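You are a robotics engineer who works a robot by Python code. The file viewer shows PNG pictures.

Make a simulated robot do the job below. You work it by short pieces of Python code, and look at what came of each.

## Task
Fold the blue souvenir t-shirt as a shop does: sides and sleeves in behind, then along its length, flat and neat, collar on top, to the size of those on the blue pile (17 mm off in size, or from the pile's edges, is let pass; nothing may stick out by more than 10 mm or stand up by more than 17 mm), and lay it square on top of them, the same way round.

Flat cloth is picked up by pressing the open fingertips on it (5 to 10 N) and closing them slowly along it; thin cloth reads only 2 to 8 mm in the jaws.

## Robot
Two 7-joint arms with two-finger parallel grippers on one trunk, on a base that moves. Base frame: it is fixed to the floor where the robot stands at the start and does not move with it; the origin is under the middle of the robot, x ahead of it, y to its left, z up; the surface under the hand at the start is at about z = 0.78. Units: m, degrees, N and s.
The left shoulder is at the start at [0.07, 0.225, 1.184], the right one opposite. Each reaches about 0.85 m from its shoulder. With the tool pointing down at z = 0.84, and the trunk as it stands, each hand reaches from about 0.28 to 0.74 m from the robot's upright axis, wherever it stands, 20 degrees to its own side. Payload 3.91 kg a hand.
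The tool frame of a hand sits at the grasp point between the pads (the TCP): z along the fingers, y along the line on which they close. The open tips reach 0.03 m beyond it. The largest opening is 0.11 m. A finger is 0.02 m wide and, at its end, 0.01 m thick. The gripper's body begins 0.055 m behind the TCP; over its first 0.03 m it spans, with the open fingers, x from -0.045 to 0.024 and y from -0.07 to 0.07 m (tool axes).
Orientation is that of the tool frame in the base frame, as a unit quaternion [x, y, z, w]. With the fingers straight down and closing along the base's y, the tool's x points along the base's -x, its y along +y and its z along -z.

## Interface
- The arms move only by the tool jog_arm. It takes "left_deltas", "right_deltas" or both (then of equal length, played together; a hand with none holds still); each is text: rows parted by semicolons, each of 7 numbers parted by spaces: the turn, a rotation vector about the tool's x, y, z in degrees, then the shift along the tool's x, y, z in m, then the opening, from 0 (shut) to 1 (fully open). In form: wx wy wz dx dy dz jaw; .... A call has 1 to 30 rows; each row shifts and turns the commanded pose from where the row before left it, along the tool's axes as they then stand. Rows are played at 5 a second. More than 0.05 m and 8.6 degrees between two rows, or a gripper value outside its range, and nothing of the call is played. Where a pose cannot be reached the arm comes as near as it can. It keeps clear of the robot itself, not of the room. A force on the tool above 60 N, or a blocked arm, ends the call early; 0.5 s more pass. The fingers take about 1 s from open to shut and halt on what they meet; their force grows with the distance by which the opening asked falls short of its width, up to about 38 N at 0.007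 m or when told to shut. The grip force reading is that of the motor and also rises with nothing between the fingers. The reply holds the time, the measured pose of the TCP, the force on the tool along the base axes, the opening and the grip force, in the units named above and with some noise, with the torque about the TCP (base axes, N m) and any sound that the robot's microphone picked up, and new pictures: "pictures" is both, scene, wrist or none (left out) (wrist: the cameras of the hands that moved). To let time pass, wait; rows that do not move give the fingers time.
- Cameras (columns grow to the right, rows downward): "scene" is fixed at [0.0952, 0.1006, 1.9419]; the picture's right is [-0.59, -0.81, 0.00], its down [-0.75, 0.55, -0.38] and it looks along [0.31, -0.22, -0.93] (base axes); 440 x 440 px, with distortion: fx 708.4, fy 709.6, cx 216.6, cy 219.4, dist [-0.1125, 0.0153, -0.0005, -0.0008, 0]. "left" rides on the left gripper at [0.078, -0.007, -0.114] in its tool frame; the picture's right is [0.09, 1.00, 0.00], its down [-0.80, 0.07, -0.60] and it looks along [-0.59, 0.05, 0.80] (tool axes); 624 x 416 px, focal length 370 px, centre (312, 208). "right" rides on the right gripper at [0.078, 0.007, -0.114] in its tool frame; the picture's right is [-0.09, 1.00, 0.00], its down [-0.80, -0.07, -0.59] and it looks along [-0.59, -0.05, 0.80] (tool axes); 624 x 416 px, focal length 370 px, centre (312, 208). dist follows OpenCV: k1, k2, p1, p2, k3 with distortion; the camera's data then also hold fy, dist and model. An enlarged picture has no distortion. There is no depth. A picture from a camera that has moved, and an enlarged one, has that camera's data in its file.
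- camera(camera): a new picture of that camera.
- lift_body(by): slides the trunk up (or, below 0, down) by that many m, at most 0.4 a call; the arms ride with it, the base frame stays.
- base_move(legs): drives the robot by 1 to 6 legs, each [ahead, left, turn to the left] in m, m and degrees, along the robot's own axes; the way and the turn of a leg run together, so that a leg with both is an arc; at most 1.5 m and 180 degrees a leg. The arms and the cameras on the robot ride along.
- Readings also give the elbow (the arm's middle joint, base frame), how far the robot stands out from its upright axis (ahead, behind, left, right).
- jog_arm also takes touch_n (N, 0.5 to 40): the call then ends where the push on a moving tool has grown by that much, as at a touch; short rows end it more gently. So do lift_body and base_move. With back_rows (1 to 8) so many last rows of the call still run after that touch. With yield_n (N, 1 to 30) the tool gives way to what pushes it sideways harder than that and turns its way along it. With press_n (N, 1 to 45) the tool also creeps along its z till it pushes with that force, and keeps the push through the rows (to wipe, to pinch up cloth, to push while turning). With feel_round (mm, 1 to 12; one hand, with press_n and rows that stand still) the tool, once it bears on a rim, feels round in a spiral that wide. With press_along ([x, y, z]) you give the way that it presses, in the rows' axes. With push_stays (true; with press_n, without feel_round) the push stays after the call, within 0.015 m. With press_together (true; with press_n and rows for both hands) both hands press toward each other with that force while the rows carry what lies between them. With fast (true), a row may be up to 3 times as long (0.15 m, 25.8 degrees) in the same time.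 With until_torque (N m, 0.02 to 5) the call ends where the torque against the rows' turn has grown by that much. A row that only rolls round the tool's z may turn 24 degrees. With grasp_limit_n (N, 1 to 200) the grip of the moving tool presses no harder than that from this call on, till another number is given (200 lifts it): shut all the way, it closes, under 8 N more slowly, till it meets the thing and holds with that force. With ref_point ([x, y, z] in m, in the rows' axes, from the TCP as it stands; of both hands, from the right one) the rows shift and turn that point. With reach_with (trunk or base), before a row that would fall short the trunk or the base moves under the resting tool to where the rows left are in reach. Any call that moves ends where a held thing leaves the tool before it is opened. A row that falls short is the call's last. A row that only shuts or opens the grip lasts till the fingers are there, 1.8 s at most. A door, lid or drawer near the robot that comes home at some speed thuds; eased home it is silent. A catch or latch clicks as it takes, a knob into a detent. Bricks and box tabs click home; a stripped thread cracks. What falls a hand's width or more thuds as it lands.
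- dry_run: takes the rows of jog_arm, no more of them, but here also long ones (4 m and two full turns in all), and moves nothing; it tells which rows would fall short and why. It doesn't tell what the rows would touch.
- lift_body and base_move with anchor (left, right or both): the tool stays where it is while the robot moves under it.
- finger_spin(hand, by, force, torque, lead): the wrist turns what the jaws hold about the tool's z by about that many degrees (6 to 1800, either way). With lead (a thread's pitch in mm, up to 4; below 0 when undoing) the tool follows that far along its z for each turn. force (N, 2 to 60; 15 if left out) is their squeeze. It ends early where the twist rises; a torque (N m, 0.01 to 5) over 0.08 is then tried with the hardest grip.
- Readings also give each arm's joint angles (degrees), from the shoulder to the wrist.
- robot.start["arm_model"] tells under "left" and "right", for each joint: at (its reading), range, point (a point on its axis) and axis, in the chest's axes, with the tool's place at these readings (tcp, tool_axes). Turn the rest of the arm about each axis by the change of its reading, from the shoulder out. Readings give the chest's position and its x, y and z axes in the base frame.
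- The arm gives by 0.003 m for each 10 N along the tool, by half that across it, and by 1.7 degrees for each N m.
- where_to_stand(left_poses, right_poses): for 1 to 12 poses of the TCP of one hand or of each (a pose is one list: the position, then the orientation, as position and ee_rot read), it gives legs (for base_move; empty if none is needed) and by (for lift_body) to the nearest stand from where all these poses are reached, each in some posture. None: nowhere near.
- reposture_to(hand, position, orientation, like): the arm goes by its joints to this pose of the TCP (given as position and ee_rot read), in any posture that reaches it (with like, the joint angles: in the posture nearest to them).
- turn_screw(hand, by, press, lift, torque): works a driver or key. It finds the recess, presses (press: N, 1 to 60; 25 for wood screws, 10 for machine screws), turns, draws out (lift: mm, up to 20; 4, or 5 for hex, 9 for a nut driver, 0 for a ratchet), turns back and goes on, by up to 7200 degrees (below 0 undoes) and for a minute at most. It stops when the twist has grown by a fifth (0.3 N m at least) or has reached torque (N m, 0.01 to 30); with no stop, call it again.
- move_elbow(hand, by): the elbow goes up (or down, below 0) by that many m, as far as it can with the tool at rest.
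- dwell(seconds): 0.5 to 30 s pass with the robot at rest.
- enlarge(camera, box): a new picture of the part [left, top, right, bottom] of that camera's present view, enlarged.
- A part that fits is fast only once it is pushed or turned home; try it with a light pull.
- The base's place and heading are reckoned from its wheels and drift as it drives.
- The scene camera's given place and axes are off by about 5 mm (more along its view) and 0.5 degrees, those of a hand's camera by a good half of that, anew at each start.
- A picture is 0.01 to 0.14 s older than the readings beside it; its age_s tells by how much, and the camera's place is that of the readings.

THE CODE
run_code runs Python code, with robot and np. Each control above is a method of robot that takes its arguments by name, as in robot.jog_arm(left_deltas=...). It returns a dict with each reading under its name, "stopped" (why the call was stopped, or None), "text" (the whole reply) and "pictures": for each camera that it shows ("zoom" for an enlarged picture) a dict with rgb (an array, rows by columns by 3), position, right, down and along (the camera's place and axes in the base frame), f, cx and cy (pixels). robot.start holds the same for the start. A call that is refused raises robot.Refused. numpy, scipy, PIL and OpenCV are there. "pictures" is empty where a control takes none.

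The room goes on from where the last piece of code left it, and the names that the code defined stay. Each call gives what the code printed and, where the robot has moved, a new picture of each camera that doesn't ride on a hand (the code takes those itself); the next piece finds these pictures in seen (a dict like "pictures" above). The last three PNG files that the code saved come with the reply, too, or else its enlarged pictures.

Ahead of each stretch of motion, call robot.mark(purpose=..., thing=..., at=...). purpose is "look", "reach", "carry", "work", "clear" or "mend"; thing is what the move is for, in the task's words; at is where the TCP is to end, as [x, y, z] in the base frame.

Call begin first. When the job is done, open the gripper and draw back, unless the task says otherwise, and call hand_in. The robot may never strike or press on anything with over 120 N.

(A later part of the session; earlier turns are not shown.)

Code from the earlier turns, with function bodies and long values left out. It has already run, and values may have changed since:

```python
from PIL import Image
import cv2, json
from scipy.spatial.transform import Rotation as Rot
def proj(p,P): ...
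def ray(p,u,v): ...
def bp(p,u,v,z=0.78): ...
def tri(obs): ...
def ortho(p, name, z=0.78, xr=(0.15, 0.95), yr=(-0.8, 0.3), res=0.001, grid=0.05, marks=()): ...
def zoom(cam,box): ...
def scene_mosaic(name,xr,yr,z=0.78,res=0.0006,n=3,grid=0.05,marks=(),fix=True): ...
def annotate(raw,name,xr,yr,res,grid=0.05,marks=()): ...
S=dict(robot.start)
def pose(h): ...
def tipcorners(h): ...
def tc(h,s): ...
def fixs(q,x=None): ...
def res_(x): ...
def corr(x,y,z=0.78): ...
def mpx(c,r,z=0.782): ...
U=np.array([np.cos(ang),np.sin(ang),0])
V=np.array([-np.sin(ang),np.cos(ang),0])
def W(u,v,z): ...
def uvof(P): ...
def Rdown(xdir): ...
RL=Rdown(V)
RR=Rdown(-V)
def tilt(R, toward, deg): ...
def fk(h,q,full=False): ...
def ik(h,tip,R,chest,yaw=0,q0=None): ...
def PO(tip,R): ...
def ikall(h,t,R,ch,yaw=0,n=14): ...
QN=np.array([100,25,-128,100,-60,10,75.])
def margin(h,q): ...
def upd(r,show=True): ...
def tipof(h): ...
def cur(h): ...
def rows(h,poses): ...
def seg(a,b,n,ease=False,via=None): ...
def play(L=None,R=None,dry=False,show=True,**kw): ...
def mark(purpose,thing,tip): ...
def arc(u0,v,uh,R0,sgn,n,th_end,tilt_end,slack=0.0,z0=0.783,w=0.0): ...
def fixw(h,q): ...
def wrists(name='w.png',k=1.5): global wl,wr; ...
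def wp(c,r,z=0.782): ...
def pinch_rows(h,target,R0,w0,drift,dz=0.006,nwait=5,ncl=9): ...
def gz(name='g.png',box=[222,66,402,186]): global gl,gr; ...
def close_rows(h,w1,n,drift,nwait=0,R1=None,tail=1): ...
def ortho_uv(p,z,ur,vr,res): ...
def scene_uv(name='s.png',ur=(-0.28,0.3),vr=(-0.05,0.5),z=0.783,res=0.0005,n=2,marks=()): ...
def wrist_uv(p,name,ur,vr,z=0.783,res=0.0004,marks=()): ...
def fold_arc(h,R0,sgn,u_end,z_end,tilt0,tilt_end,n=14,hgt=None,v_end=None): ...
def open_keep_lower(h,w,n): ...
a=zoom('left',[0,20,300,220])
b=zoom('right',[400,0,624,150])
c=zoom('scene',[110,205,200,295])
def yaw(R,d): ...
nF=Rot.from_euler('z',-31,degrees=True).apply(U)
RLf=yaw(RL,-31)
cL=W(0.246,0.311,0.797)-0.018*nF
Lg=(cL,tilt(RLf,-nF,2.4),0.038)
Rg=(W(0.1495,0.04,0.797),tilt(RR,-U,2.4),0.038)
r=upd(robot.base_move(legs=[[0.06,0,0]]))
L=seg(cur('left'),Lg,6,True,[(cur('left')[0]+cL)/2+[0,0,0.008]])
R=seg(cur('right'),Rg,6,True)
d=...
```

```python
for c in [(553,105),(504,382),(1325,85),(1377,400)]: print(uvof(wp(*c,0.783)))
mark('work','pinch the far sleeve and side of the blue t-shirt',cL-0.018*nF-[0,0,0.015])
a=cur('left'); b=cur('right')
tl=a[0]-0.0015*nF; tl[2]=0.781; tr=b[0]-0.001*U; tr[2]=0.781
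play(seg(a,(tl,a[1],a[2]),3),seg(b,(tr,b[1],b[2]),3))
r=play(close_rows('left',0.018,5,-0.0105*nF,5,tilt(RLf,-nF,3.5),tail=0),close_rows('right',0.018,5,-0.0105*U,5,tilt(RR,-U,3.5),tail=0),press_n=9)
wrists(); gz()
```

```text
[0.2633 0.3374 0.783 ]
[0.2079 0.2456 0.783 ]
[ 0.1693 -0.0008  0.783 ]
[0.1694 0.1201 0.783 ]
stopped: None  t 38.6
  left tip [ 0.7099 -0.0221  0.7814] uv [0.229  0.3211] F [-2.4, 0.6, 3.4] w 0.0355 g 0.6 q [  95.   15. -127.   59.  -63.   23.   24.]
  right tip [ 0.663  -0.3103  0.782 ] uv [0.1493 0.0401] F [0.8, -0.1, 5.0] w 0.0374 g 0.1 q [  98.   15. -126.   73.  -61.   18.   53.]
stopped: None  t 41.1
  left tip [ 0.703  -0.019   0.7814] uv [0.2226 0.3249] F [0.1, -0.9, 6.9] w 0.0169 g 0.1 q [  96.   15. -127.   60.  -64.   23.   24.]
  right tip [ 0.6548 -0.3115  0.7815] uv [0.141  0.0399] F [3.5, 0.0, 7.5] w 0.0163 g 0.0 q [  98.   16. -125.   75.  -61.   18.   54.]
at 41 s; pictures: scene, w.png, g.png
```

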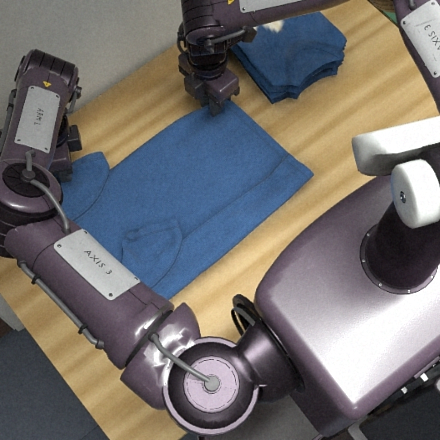

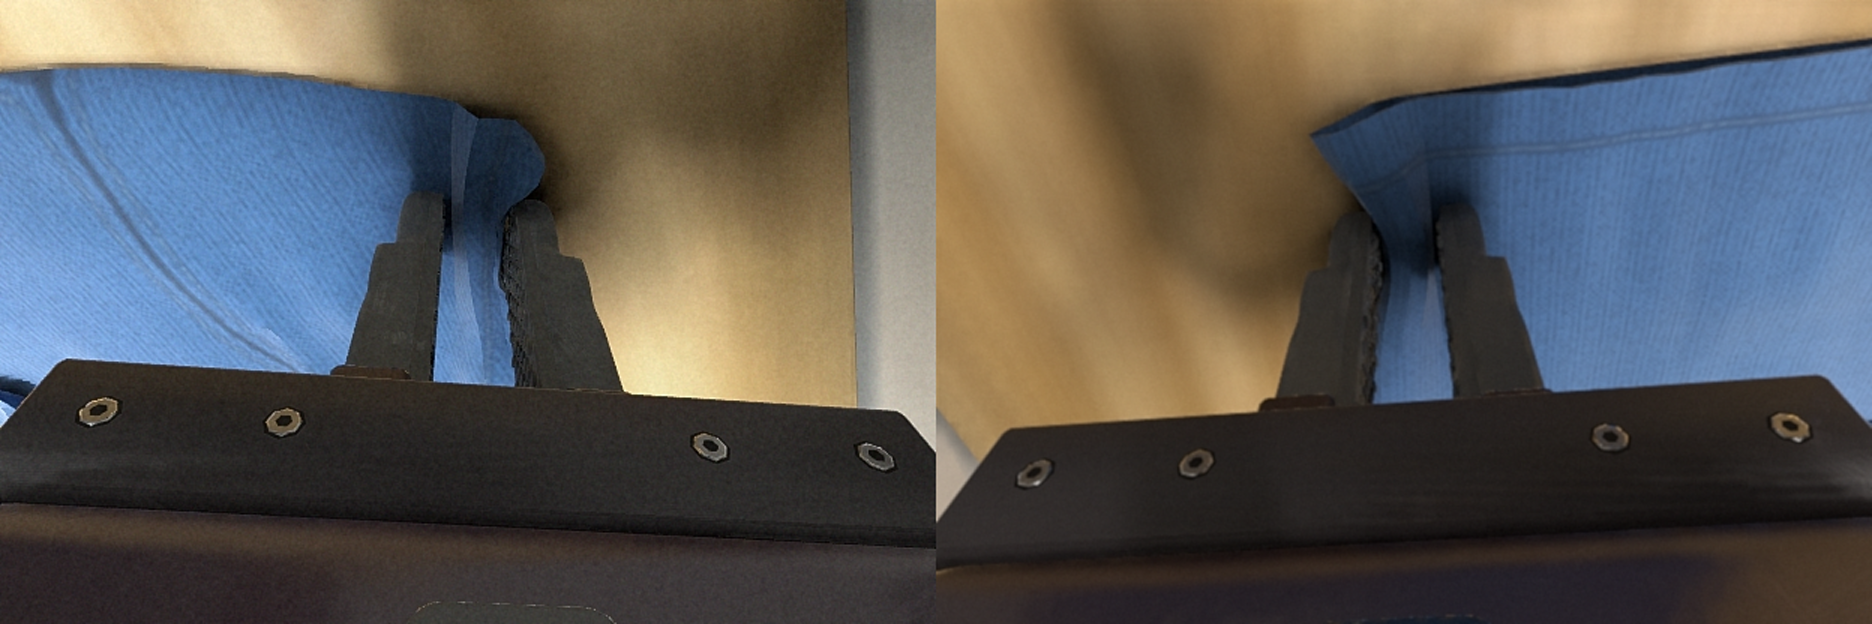

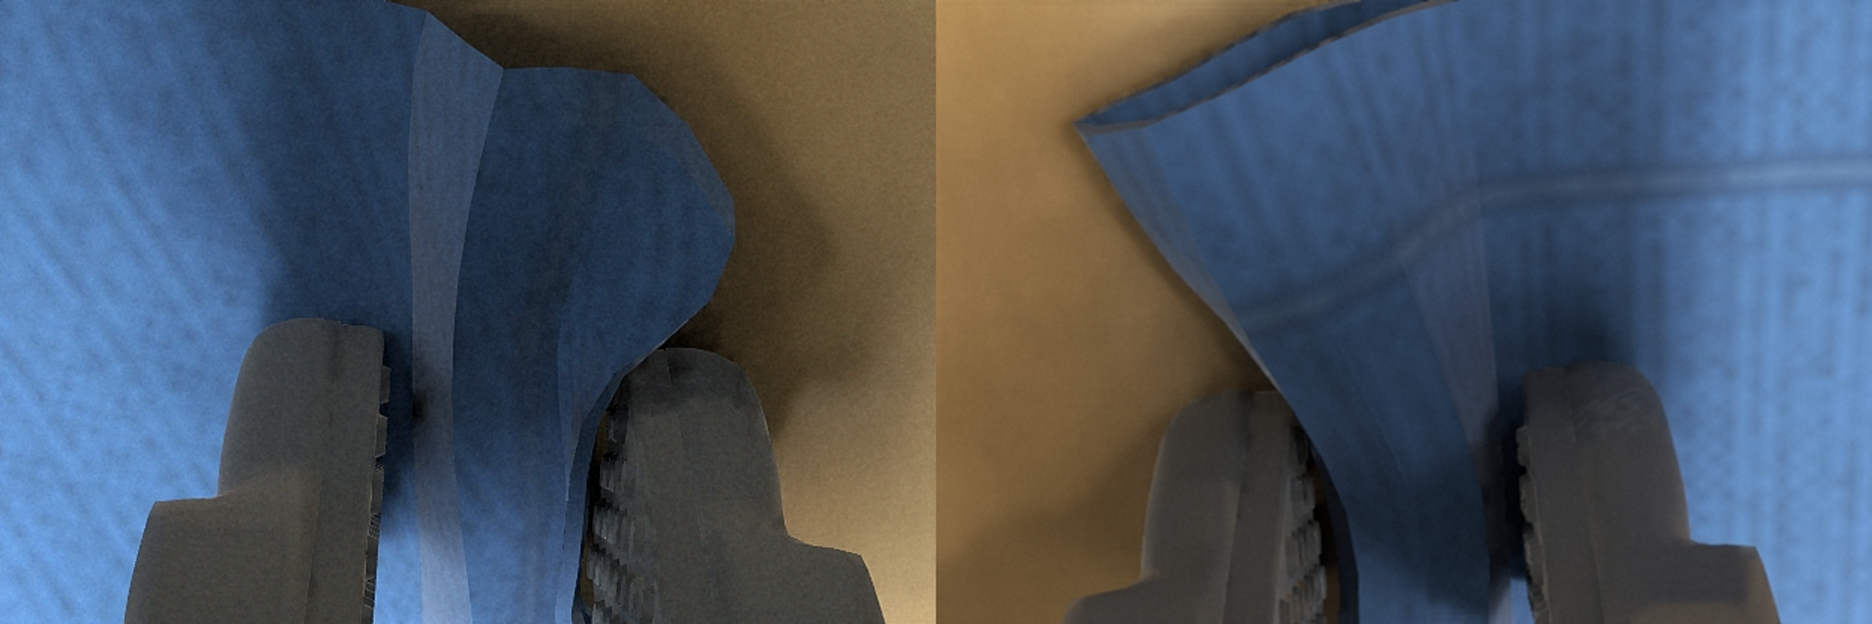

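```python
r=play(close_rows('left',0.0,4,-0.007*nF,0,tilt(RLf,-nF,4.5),tail=3),close_rows('right',0.0,4,-0.007*U,0,tilt(RR,-U,4.5),tail=3),press_n=8)
wrists(); gz(); scene_uv(ur=(-0.13,0.28));
```

```text
stopped: None  t 42.8
  left tip [ 0.6968 -0.0161  0.7817] uv [0.2167 0.3285] F [1.2, -0.3, 7.1] w 0.005 g 4.9 q [  96.   16. -127.   61.  -64.   23.   24.]
  right tip [ 0.6479 -0.3121  0.7817] uv [0.1341 0.0401] F [3.2, 0.0, 8.2] w 0.0034 g 14.6 q [  98.   16. -125.   75.  -62.   19.   53.]
at 43 s; pictures: scene, w.png, g.png, s.png
```

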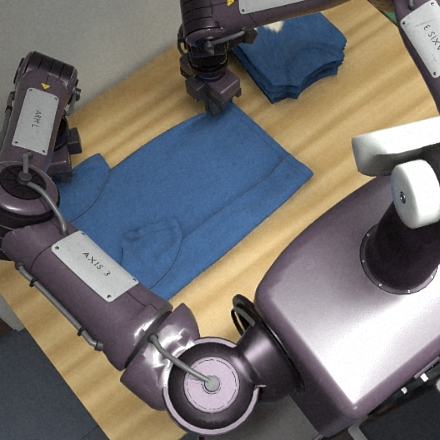

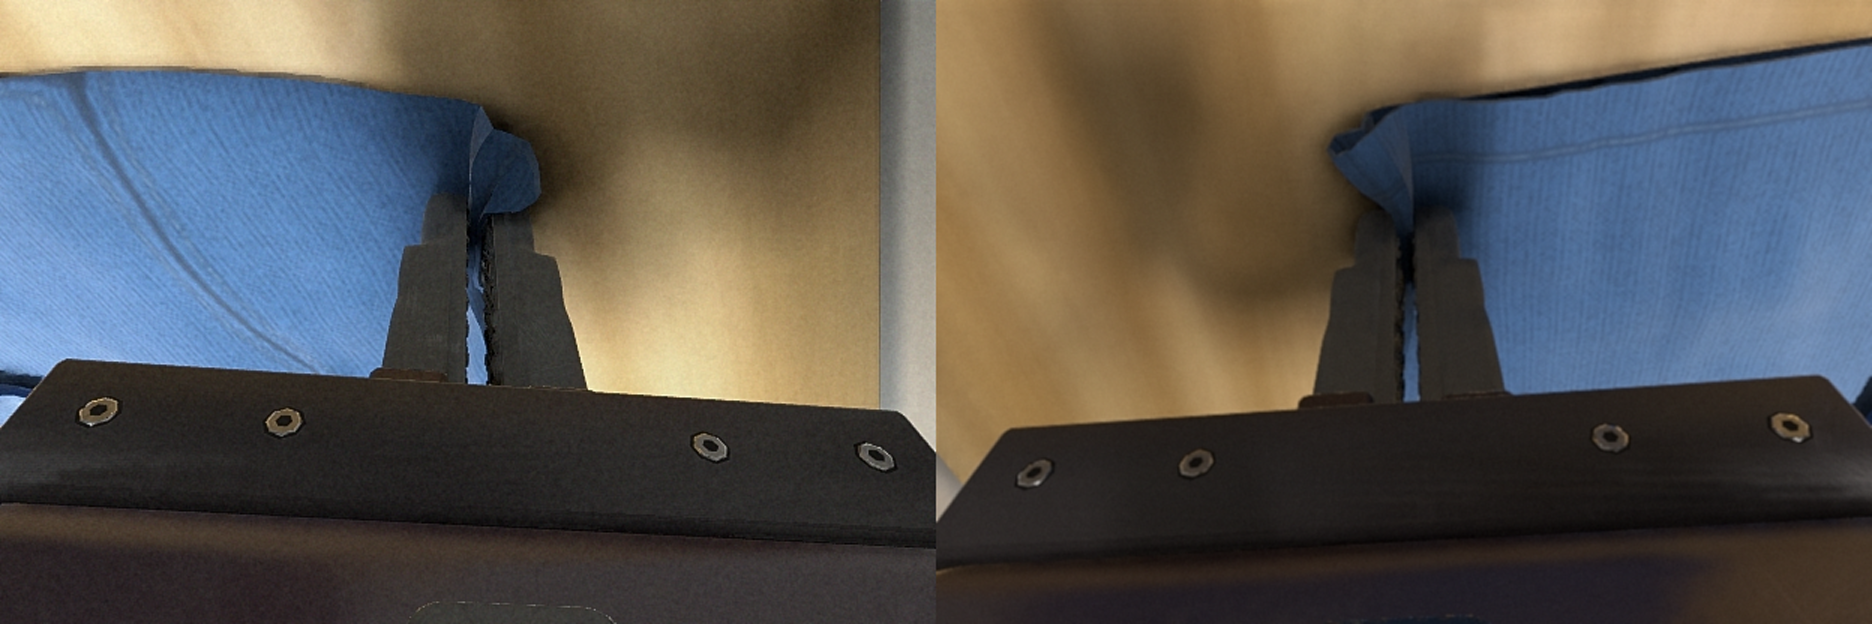

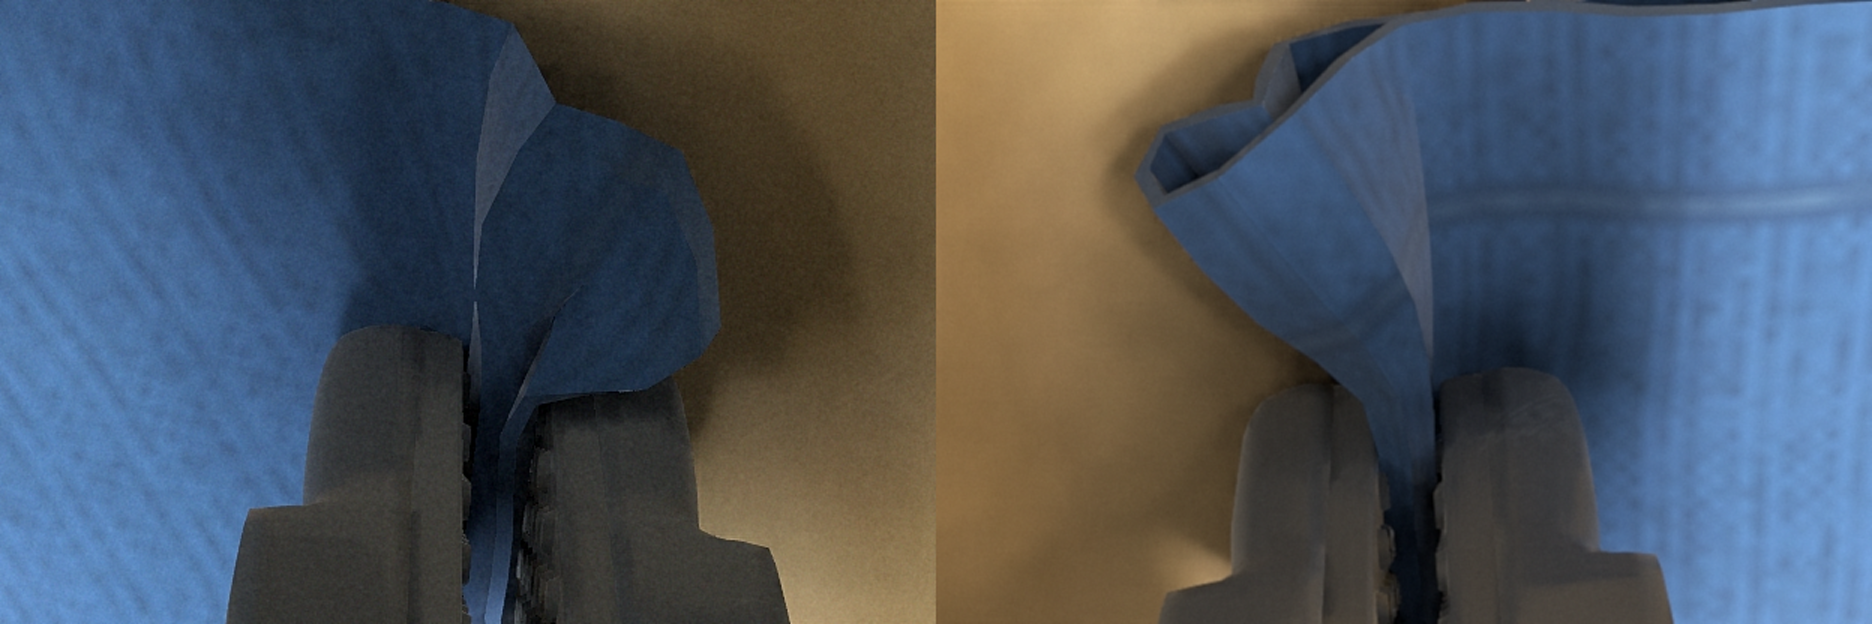

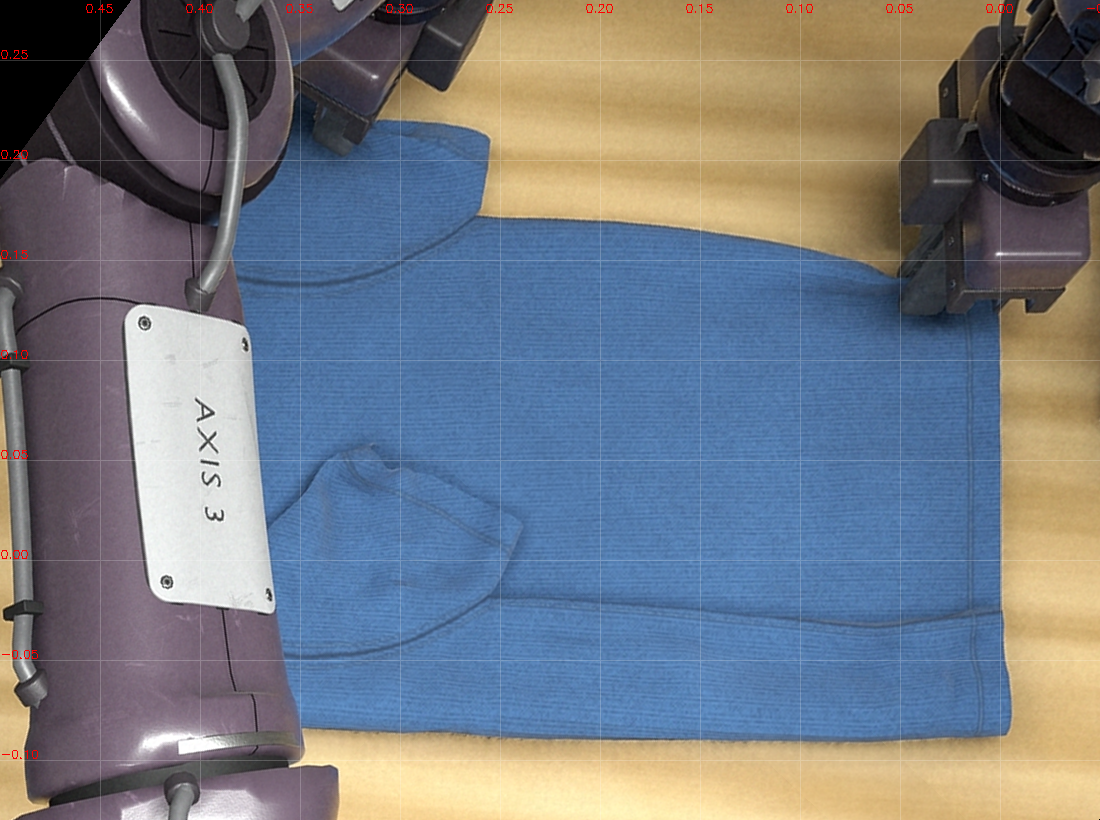

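```python
def Rfar(yw,tl): return tilt(yaw(RL,yw),Rot.from_euler('z',yw,degrees=True).apply(U),tl)
for ye,te in [(25,38),(25,30),(20,22)]:
    L=fold_arc('left',RL,1,-0.013,0.809,0,0,n=16); R=fold_arc('right',RR,1,0.055,0.797,-4.5,42,n=16)
    for i in range(16):
        s=(i+1)/16; s=0.6*s+0.4*s*s*(3-2*s); L[i]=(L[i][0],Rfar(-31+(31+ye)*s,-4.5+(te+4.5)*s),0)
    d=robot.dry_run(left_deltas=rows('left',L),right_deltas=rows('right',R))['text']; print(ye,te,d)
    if d.startswith('every'):
        mark('work','fold the far side and sleeve of the blue t-shirt',L[-1][0])
        play(L,R); wrists(); scene_uv(ur=(-0.13,0.2)); break
```

```text
25 38 every row is in reach
stopped: None  t 47.1
  left tip [ 0.4668 -0.0418  0.806 ] uv [-0.0147  0.3294] F [-3.1, 0.3, -0.9] w 0.0033 g 37.8 q [ 107.  -10. -137.  130.  -79.  -25.  171.]
  right tip [ 0.5674 -0.3218  0.7947] uv [0.053  0.0397] F [0.1, -1.2, 2.5] w 0.0033 g 14.2 q [  92.   45. -130.  126.  -28.  -57.   49.]
at 48 s; pictures: scene, w.png, s.png
```

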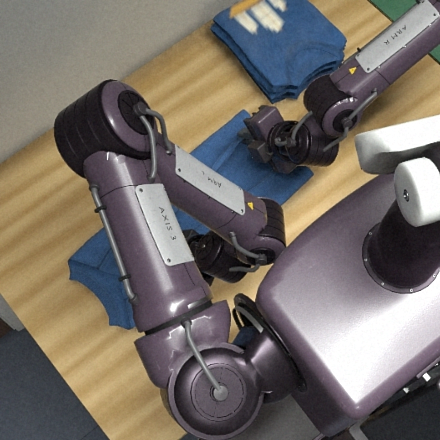

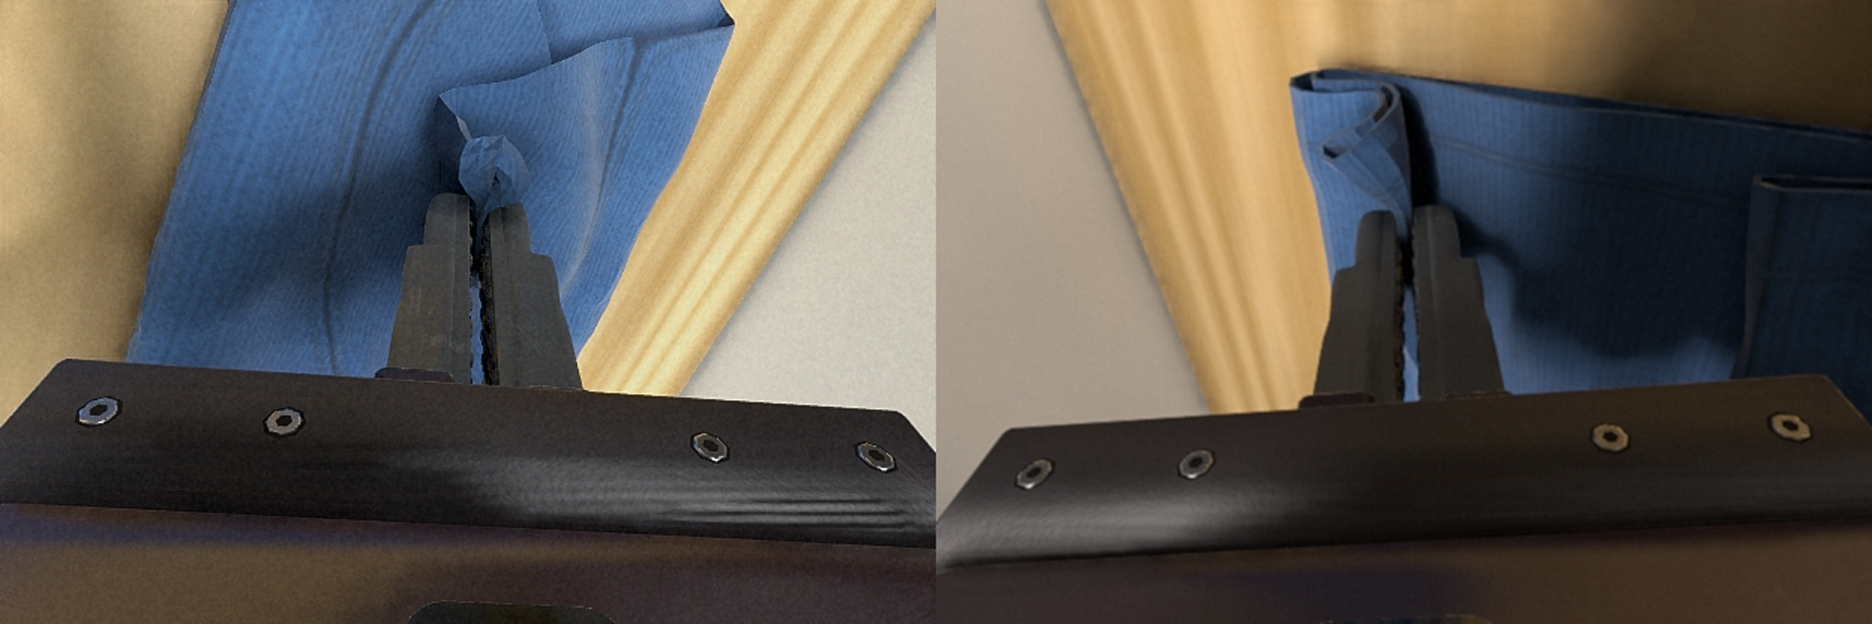

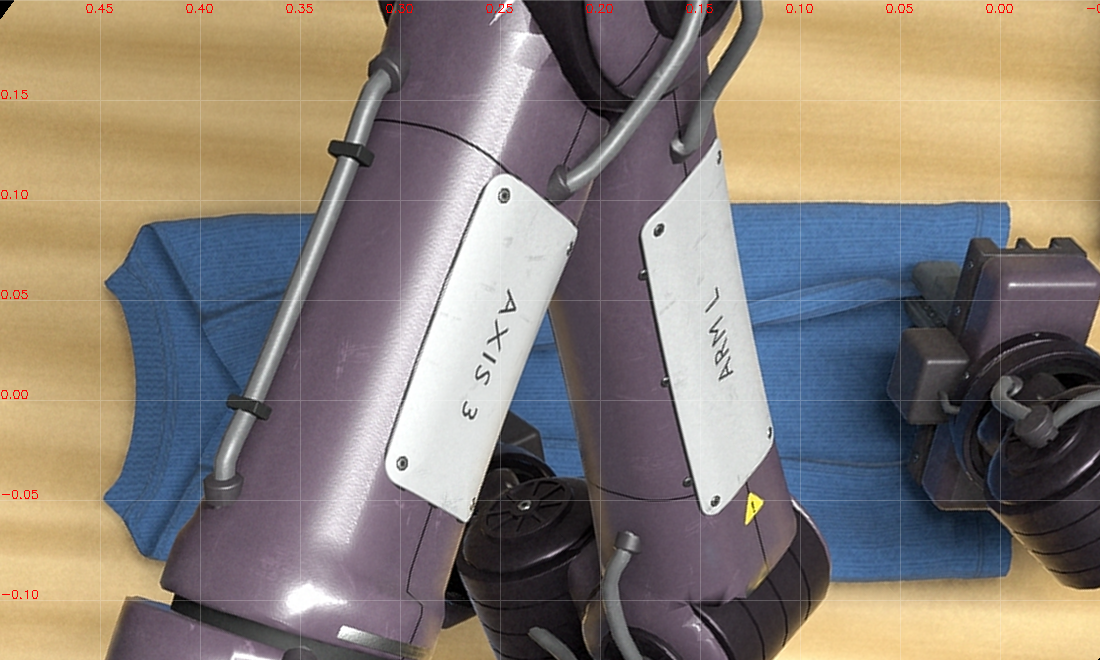

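```python
a=cur('left')
L=seg(a,(W(0.001,0.333,0.811),Rfar(20,36),0),3)
mark('work','ease the far fold of the blue t-shirt to width',L[-1][0])
play(L); wrists(); scene_uv(ur=(-0.13,0.2)); wrist_uv(wl,'a.png',(-0.13,0.15),(0.15,0.48),z=0.787)
```

```text
stopped: None  t 49.1
  left tip [ 0.4822 -0.0356  0.8108] uv [0.0013 0.3338] F [-4.3, 1.4, -0.7] w 0.0033 g 38.2 q [ 110.   -4. -139.  132.  -73.  -30.  161.]
  right tip [ 0.5675 -0.3218  0.7946] uv [0.0531 0.0397] F [0.1, -1.2, 2.6] w 0.0033 g 14.2 q [  92.   45. -130.  126.  -28.  -57.   49.]
at 49 s; pictures: scene, w.png, s.png, a.png
```

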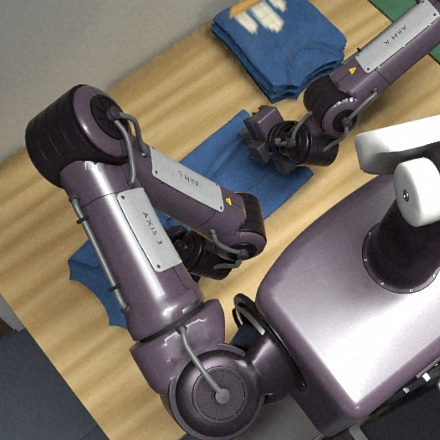

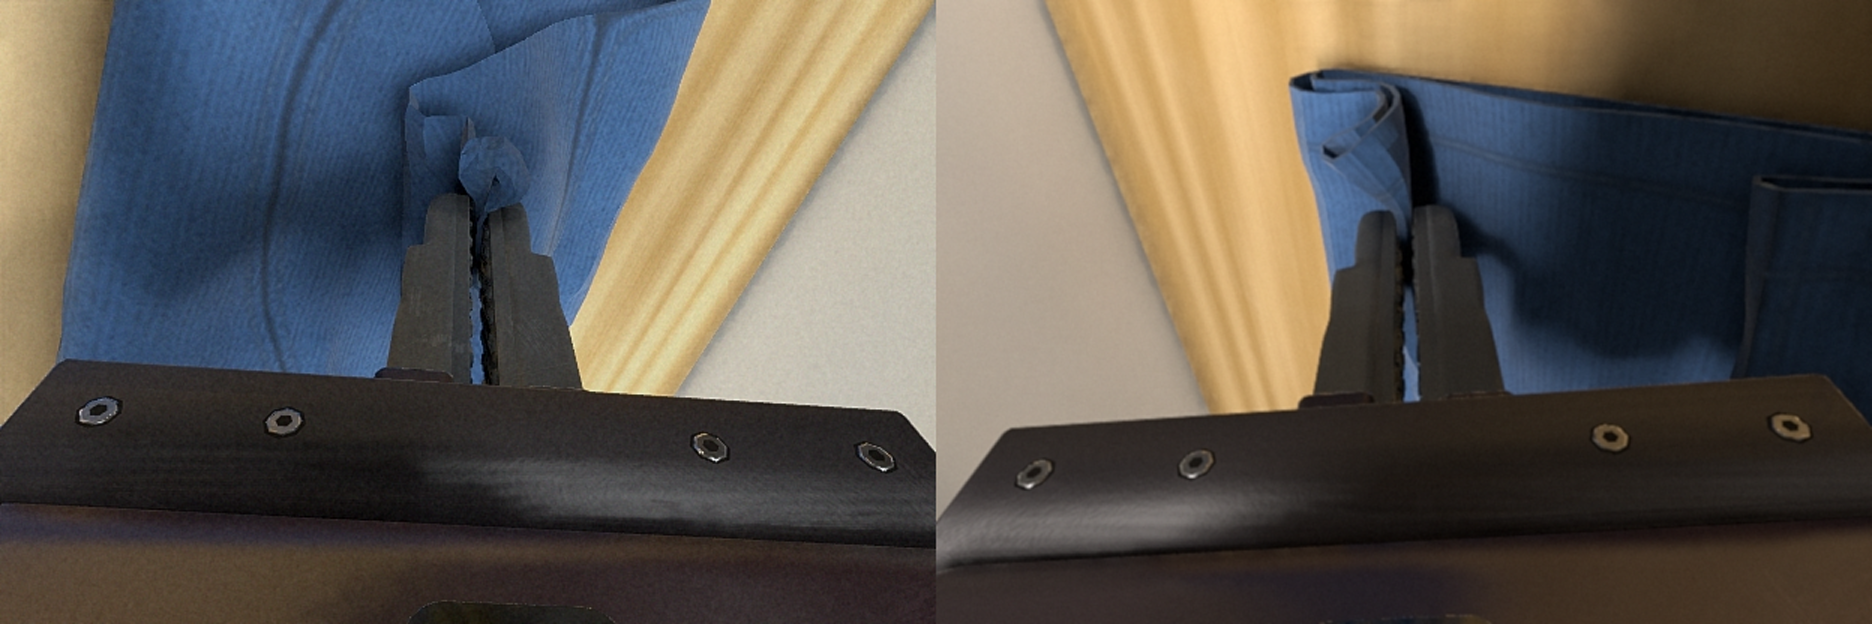

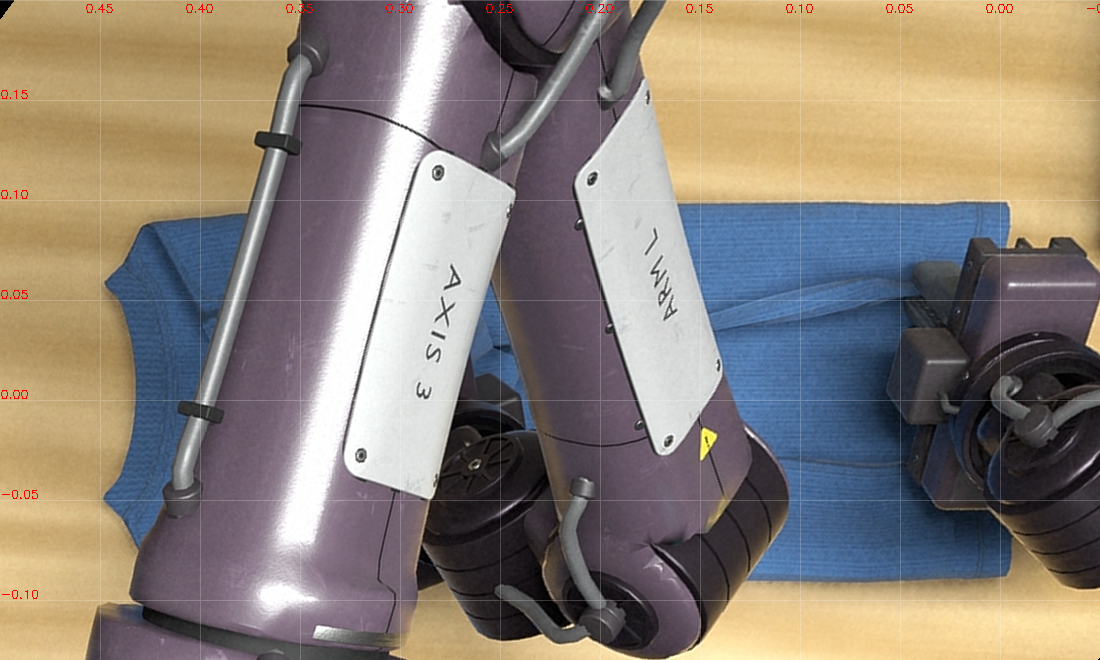

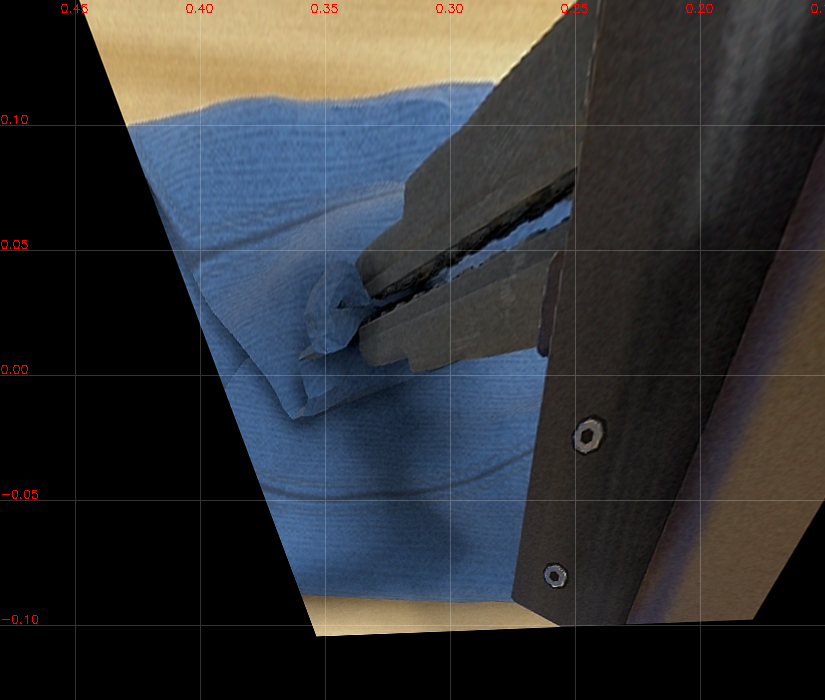

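```python
L=seg(cur('left'),(W(-0.013,0.330,0.808),Rfar(20,34),0),2); L+=seg(L[-1],(W(-0.010,0.332,0.812),Rfar(20,28),0.028),3)
L+=seg(L[-1],(W(-0.040,0.324,0.805),Rfar(15,6),0.030),4); L+=seg(L[-1],(W(-0.088,0.316,0.801),Rfar(10,0),0.030),4)
R=open_keep_lower('right',0.024,5); R+=seg(R[-1],(W(0.036,0.04,0.797),tilt(RR,U,12),0.024),4); R+=seg(R[-1],(W(0.003,0.04,0.794),RR,0.024),4)
d=robot.dry_run(left_deltas=rows('left',L),right_deltas=rows('right',R))['text']; print(d)
if d.startswith('every'):
    mark('work','smooth the far side and sleeve of the blue t-shirt',L[-1][0])
    play(L,R); wrists(); scene_uv(ur=(-0.13,0.2))
```

```text
every row is in reach
stopped: None  t 53.1
  left tip [ 0.3951 -0.0643  0.8017] uv [-0.0885  0.3153] F [-1.1, 2.3, 0.4] w 0.0283 g 0.1 q [ 104.   34. -126.  136.  -61.  -11.  112.]
  right tip [ 0.5173 -0.3267  0.7939] uv [0.0027 0.0406] F [1.8, -0.5, 1.5] w 0.0243 g 0.1 q [  91.   37. -110.  111.  -72.   -6.   66.]
at 53 s; pictures: scene, w.png, s.png
```

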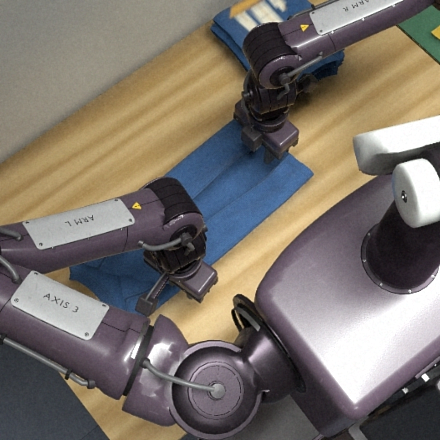

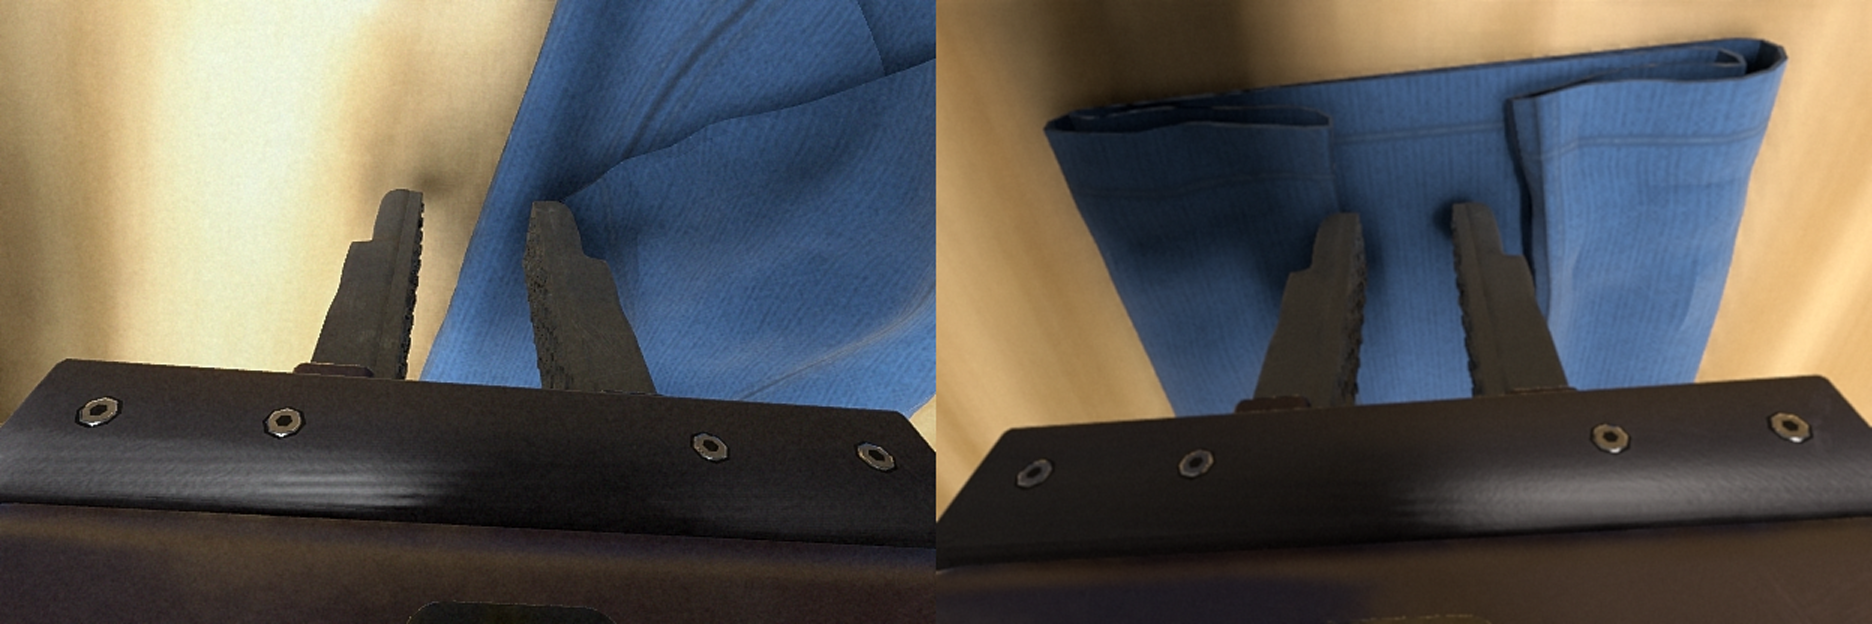

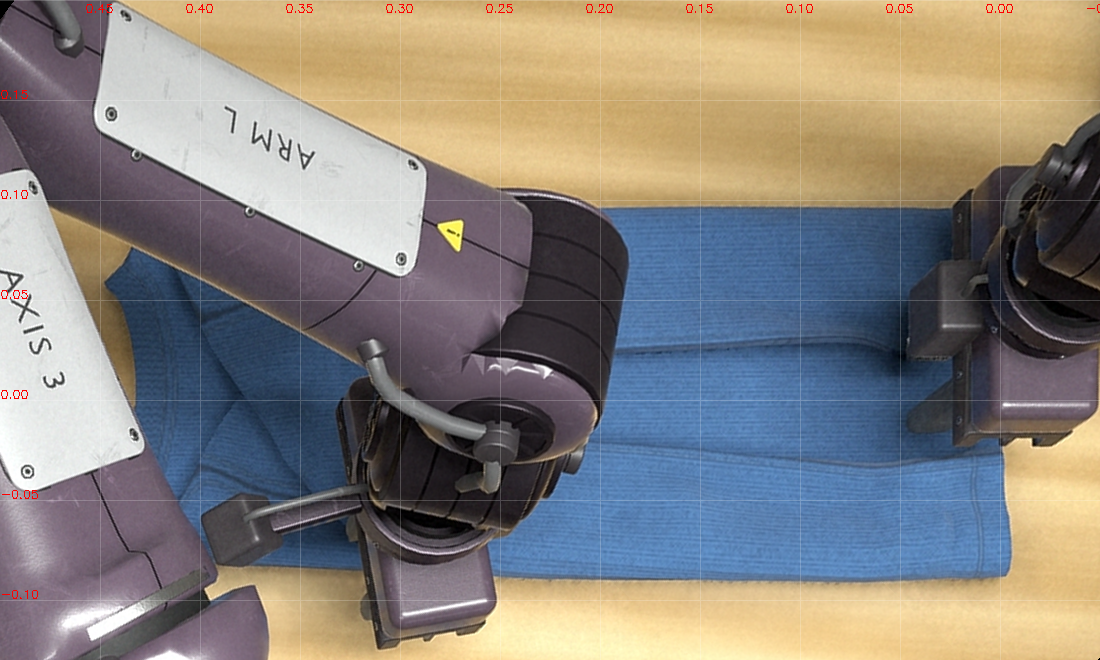

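```python
RN=Rdown(-U); RF=Rdown(U)
def spheres(h,q,ch,yw):
    p,R,pts=fk(h,q,True); out=[]
    for s in np.linspace(0.3,1,4): out.append((pts[1]+(pts[3]-pts[1])*s,0.06))
    for s in np.linspace(0.15,0.85,5): out.append((pts[3]+(pts[4]-pts[3])*s,0.045))
    out+= [(pts[4],0.055),(pts[5],0.05),(pts[6],0.042),(p+R@[0.08,0,-0.12],0.025)]+[(p+R@[-0.01,y,-0.08],0.038) for y in(-0.04,0,0.04)]
    C=np.array([o[0] for o in out]); r=np.array([o[1] for o in out])
    return Rot.from_euler('z',yw,degrees=True).apply(C)+ch,r,C
def evalpair(l,r,ch,yw,ql=None,qr=None):
    ql=np.r_[QN[:6],140] if ql is None else ql; qr=np.r_[QN[:6],0] if qr is None else qr
    for k in range(2):
        ql,e1,a1=ik('left',l[0],l[1],np.array(ch),yw,ql); qr,e2,a2=ik('right',r[0],r[1],np.array(ch),yw,qr)
    A,ra,Ca=spheres('left',ql,ch,yw); B,rb,Cb=spheres('right',qr,ch,yw)
    cl=(np.linalg.norm(A[:,None]-B[None],axis=2)-ra[:,None]-rb[None]).min()
    return dict(err=round(max(e1,e2,a1,a2),1),m=(round(margin('left',ql)),round(margin('right',qr))),cl=round(cl,3),ql=np.round(ql),qr=np.round(qr))
hem=((W(-0.064,0.014,0.781),RN),(W(0.071,0.014,0.781),RF))
end=((W(-0.064,0.40,0.806),tilt(RN,-V,35)),(W(0.071,0.40,0.806),tilt(RF,-V,35)))
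fin=((W(-0.06,0.425,0.781),RN),(W(0.068,0.425,0.781),RF))
for yw in (20,35,50):
    for y in (-0.35,-0.45,-0.55): print('hem',yw,y,evalpair(*hem,(0.115,y,1.184),yw))
    for y in (-0.25,-0.15,-0.05):
        print('  end',yw,y,evalpair(*end,(0.08,y,1.184),yw)); print('  fin',yw,y,evalpair(*fin,(0.08,y,1.184),yw))
```

```text
hem 20 -0.35 {'err': np.float64(4.0), 'm': (3, 22), 'cl': np.float64(-0.0), 'ql': array([ 77.,  -9., -99.,  85., -81., -11., 169.]), 'qr': array([ 100.,   33., -125.,  102.,  -59.,    3.,   -9.])}
hem 20 -0.45 {'err': np.float64(0.0), 'm': (3, 23), 'cl': np.float64(0.003), 'ql': array([  83.,    7., -104.,  100.,  -77.,   -9.,  169.]), 'qr': array([  97.,   15., -122.,   88.,  -61.,    8.,   -4.])}
hem 20 -0.55 {'err': np.float64(0.0), 'm': (10, 19), 'cl': np.float64(-0.001), 'ql': array([  95.,   21., -117.,  108.,  -65.,   -3.,  162.]), 'qr': array([  95.,   -4., -123.,   66.,  -61.,   18.,   -3.])}
  end 20 -0.25 {'err': np.float64(47.4), 'm': (30, 3), 'cl': np.float64(0.015), 'ql': array([  91.,   58., -117.,  106.,  -45.,   23.,  126.]), 'qr': array([  87.,  -20., -110.,   44.,  -81.,    2.,  -14.])}
  fin 20 -0.25 {'err': np.float64(8.8), 'm': (22, 3), 'cl': np.float64(0.019), 'ql': array([  98.,   38., -123.,  109.,  -62.,   -2.,  145.]), 'qr': array([ 64., -20., -49.,  27., -77., -53., -48.])}
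  end 20 -0.15 {'err': np.float64(23.1), 'm': (31, 3), 'cl': np.float64(0.011), 'ql': array([  87.,   49., -113.,  113.,  -41.,   12.,  139.]), 'qr': array([  95.,  -20., -128.,   53.,  -81.,   22.,   -8.])}
  fin 20 -0.15 {'err': np.float64(0.0), 'm': (11, 18), 'cl': np.float64(-0.008), 'ql': array([  95.,   23., -118.,  110.,  -64.,   -4.,  161.]), 'qr': array([  94.,   -5., -122.,   67.,  -61.,   16.,   -1.])}
  end 20 -0.05 {'err': np.float64(2.9), 'm': (22, 3), 'cl': np.float64(-0.015), 'ql': array([  82.,   35., -109.,  114.,  -40.,    2.,  150.]), 'qr': array([  99.,  -20., -141.,   62.,  -81.,   33.,   -6.])}
  fin 20 -0.05 {'err': np.float64(0.0), 'm': (3, 23), 'cl': np.float64(-0.005), 'ql': array([  82.,   10., -103.,  102.,  -78.,  -11.,  169.]), 'qr': array([  97.,   14., -121.,   89.,  -61.,    7.,   -1.])}
hem 35 -0.35 {'err': np.float64(7.4), 'm': (3, 18), 'cl': np.float64(0.025), 'ql': array([ 72., -20., -97.,  78., -81., -16., 159.]), 'qr': array([ 103.,   57., -129.,  115.,  -61.,   -4.,   -8.])}
hem 35 -0.45 {'err': np.float64(0.0), 'm': (10, 22), 'cl': np.float64(0.025), 'ql': array([  91.,  -12., -112.,   88.,  -68.,    2.,  162.]), 'qr': array([ 100.,   38., -125.,  103.,  -61.,    2.,    1.])}
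hem 35 -0.55 {'err': np.float64(0.0), 'm': (18, 23), 'cl': np.float64(0.016), 'ql': array([  93.,    2., -114.,   94.,  -66.,    2.,  153.]), 'qr': array([  96.,   20., -121.,   84.,  -61.,    9.,    4.])}
  end 35 -0.25 {'err': np.float64(25.8), 'm': (34, 3), 'cl': np.float64(-0.004), 'ql': array([  89.,   34., -113.,   93.,  -47.,   28.,  124.]), 'qr': array([  92.,  -20., -138.,   40.,  -81.,   34.,   -7.])}
  fin 35 -0.25 {'err': np.float64(0.0), 'm': (21, 20), 'cl': np.float64(-0.005), 'ql': array([  96.,   17., -119.,   95.,  -63.,    3.,  139.]), 'qr': array([  93.,   -3., -124.,   58.,  -61.,   20.,    3.])}
  end 35 -0.15 {'err': np.float64(4.3), 'm': (36, 3), 'cl': np.float64(-0.012), 'ql': array([  85.,   27., -109.,  100.,  -45.,   18.,  136.]), 'qr': array([  97.,  -15., -144.,   56.,  -81.,   39.,   -2.])}
  fin 35 -0.15 {'err': np.float64(0.0), 'm': (19, 22), 'cl': np.float64(0.009), 'ql': array([  93.,    5., -115.,   96.,  -65.,    1.,  153.]), 'qr': array([  96.,   18., -121.,   85.,  -62.,    8.,    6.])}
  end 35 -0.05 {'err': np.float64(0.0), 'm': (26, 3), 'cl': np.float64(0.0), 'ql': array([  81.,   16., -106.,  102.,  -44.,    8.,  146.]), 'qr': array([ 101.,    1., -138.,   80.,  -81.,   27.,    5.])}
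  fin 35 -0.05 {'err': np.float64(0.0), 'm': (9, 23), 'cl': np.float64(0.018), 'ql': array([  91.,  -10., -112.,   91.,  -68.,    1.,  163.]), 'qr': array([  99.,   36., -124.,  104.,  -61.,    1.,    4.])}
hem 50 -0.35 {'err': np.float64(25.9), 'm': (3, 15), 'cl': np.float64(0.064), 'ql': array([ 53., -20., -88.,  80., -81., -36., 138.]), 'qr': array([  92.,   88., -116.,  123.,  -69.,  -13.,  -13.])}
hem 50 -0.45 {'err': np.float64(6.7), 'm': (3, 19), 'cl': np.float64(0.035), 'ql': array([ 73., -20., -97.,  76., -81., -15., 142.]), 'qr': array([ 102.,   63., -128.,  115.,  -63.,   -6.,    2.])}
hem 50 -0.55 {'err': np.float64(0.0), 'm': (7, 23), 'cl': np.float64(0.03), 'ql': array([  92.,  -16., -114.,   79.,  -66.,    7.,  143.]), 'qr': array([  99.,   44., -124.,  100.,  -61.,    2.,    8.])}
  end 50 -0.25 {'err': np.float64(8.5), 'm': (32, 3), 'cl': np.float64(-0.012), 'ql': array([  89.,   10., -115.,   76.,  -49.,   37.,  120.]), 'qr': array([  95.,   -6., -144.,   50.,  -81.,   40.,   -1.])}
  fin 50 -0.25 {'err': np.float64(0.0), 'm': (19, 22), 'cl': np.float64(0.013), 'ql': array([  94.,   -4., -118.,   79.,  -63.,   10.,  131.]), 'qr': array([  95.,   24., -121.,   79.,  -62.,   10.,   10.])}
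  end 50 -0.15 {'err': np.float64(0.0), 'm': (29, 3), 'cl': np.float64(0.006), 'ql': array([  85.,    6., -109.,   85.,  -48.,   25.,  130.]), 'qr': array([ 100.,    6., -142.,   72.,  -81.,   34.,    6.])}
  fin 50 -0.15 {'err': np.float64(0.0), 'm': (9, 22), 'cl': np.float64(0.022), 'ql': array([  93.,  -14., -114.,   82.,  -66.,    6.,  143.]), 'qr': array([  99.,   42., -124.,  101.,  -62.,    2.,   11.])}
  end 50 -0.05 {'err': np.float64(0.0), 'm': (20, 3), 'cl': np.float64(0.016), 'ql': array([  81.,   -3., -106.,   88.,  -48.,   16.,  139.]), 'qr': array([ 104.,   25., -139.,   96.,  -81.,   20.,   13.])}
  fin 50 -0.05 {'err': np.float64(3.9), 'm': (3, 19), 'cl': np.float64(0.023), 'ql': array([ 75., -20., -99.,  77., -81., -13., 143.]), 'qr': array([ 102.,   61., -128.,  116.,  -63.,   -6.,    5.])}
at 53 s; pictures: none, as the robot has not moved
```

```python
def as_if(poses,stand):
    c=np.array(S['chest position']); ax=np.array(S['chest axes']); cy=np.degrees(np.arctan2(ax[0][1],ax[0][0]))
    Rz=Rot.from_euler('z',cy-stand[2],degrees=True); c0=np.array([c[0],c[1],0]); s0=np.array([stand[0],stand[1],0])
    return [(c0+Rz.apply(p[0]-s0),Rz*p[1],p[2] if len(p)>2 else 0.03) for p in poses]
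def test(stand,Ls,Rs):
    Lq=as_if(Ls,stand); Rq=as_if(Rs,stand)
    up=lambda p,dy:(p[0]+[0,dy,0.06],p[1],p[2])
    Lq=seg(cur('left'),up(Lq[0],0.06),3)+Lq; Rq=seg(cur('right'),up(Rq[0],-0.06),3)+Rq
    return robot.dry_run(left_deltas=rows('left',Lq),right_deltas=rows('right',Rq))['text']
for st in [(0.06,-0.42,25),(0.06,-0.45,30),(0.06,-0.48,35),(0.08,-0.40,28),(0.08,-0.44,33),(0.10,-0.38,28)]:
    print('hem',st,test(st,[hem[0]],[hem[1]]),evalpair(*hem,(st[0],st[1],1.184),st[2]))
for st in [(0.08,-0.02,30),(0.08,-0.05,35),(0.10,-0.08,42),(0.10,-0.12,50)]:
    print('end',st,test(st,[end[0],fin[0]],[end[1],fin[1]]))
```

```text
hem (0.06, -0.42, 25) every row is in reach {'err': np.float64(0.0), 'm': (9, 22), 'cl': np.float64(0.018), 'ql': array([  90.,  -11., -112.,   80.,  -68.,    4.,  163.]), 'qr': array([  99.,   26., -125.,   87.,  -59.,   10.,  -11.])}
hem (0.06, -0.45, 30) every row is in reach {'err': np.float64(0.0), 'm': (11, 22), 'cl': np.float64(0.02), 'ql': array([  91.,  -12., -113.,   78.,  -68.,    5.,  158.]), 'qr': array([  99.,   29., -125.,   87.,  -59.,    9.,   -8.])}
hem (0.06, -0.48, 35) every row is in reach {'err': np.float64(0.0), 'm': (9, 22), 'cl': np.float64(0.022), 'ql': array([  91.,  -14., -114.,   75.,  -67.,    7.,  152.]), 'qr': array([  99.,   32., -125.,   88.,  -60.,    9.,   -6.])}
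hem (0.08, -0.4, 28) every row is in reach {'err': np.float64(0.0), 'm': (7, 21), 'cl': np.float64(0.023), 'ql': array([  90.,  -16., -111.,   80.,  -69.,    4.,  165.]), 'qr': array([ 100.,   35., -126.,   97.,  -59.,    5.,   -8.])}
hem (0.08, -0.44, 33) every row is in reach {'err': np.float64(0.0), 'm': (8, 22), 'cl': np.float64(0.024), 'ql': array([  90.,  -15., -112.,   80.,  -68.,    4.,  160.]), 'qr': array([ 100.,   36., -125.,   96.,  -60.,    5.,   -5.])}
hem (0.1, -0.38, 28) every row is in reach {'err': np.float64(0.0), 'm': (4, 21), 'cl': np.float64(0.023), 'ql': array([  87.,  -17., -109.,   82.,  -72.,    0.,  168.]), 'qr': array([ 101.,   39., -126.,  103.,  -60.,    2.,   -7.])}
end (0.08, -0.02, 30) every row is in reach
end (0.08, -0.05, 35) every row is in reach
end (0.1, -0.08, 42) every row is in reach
end (0.1, -0.12, 50) every row is in reach
at 53 s; pictures: scene
```

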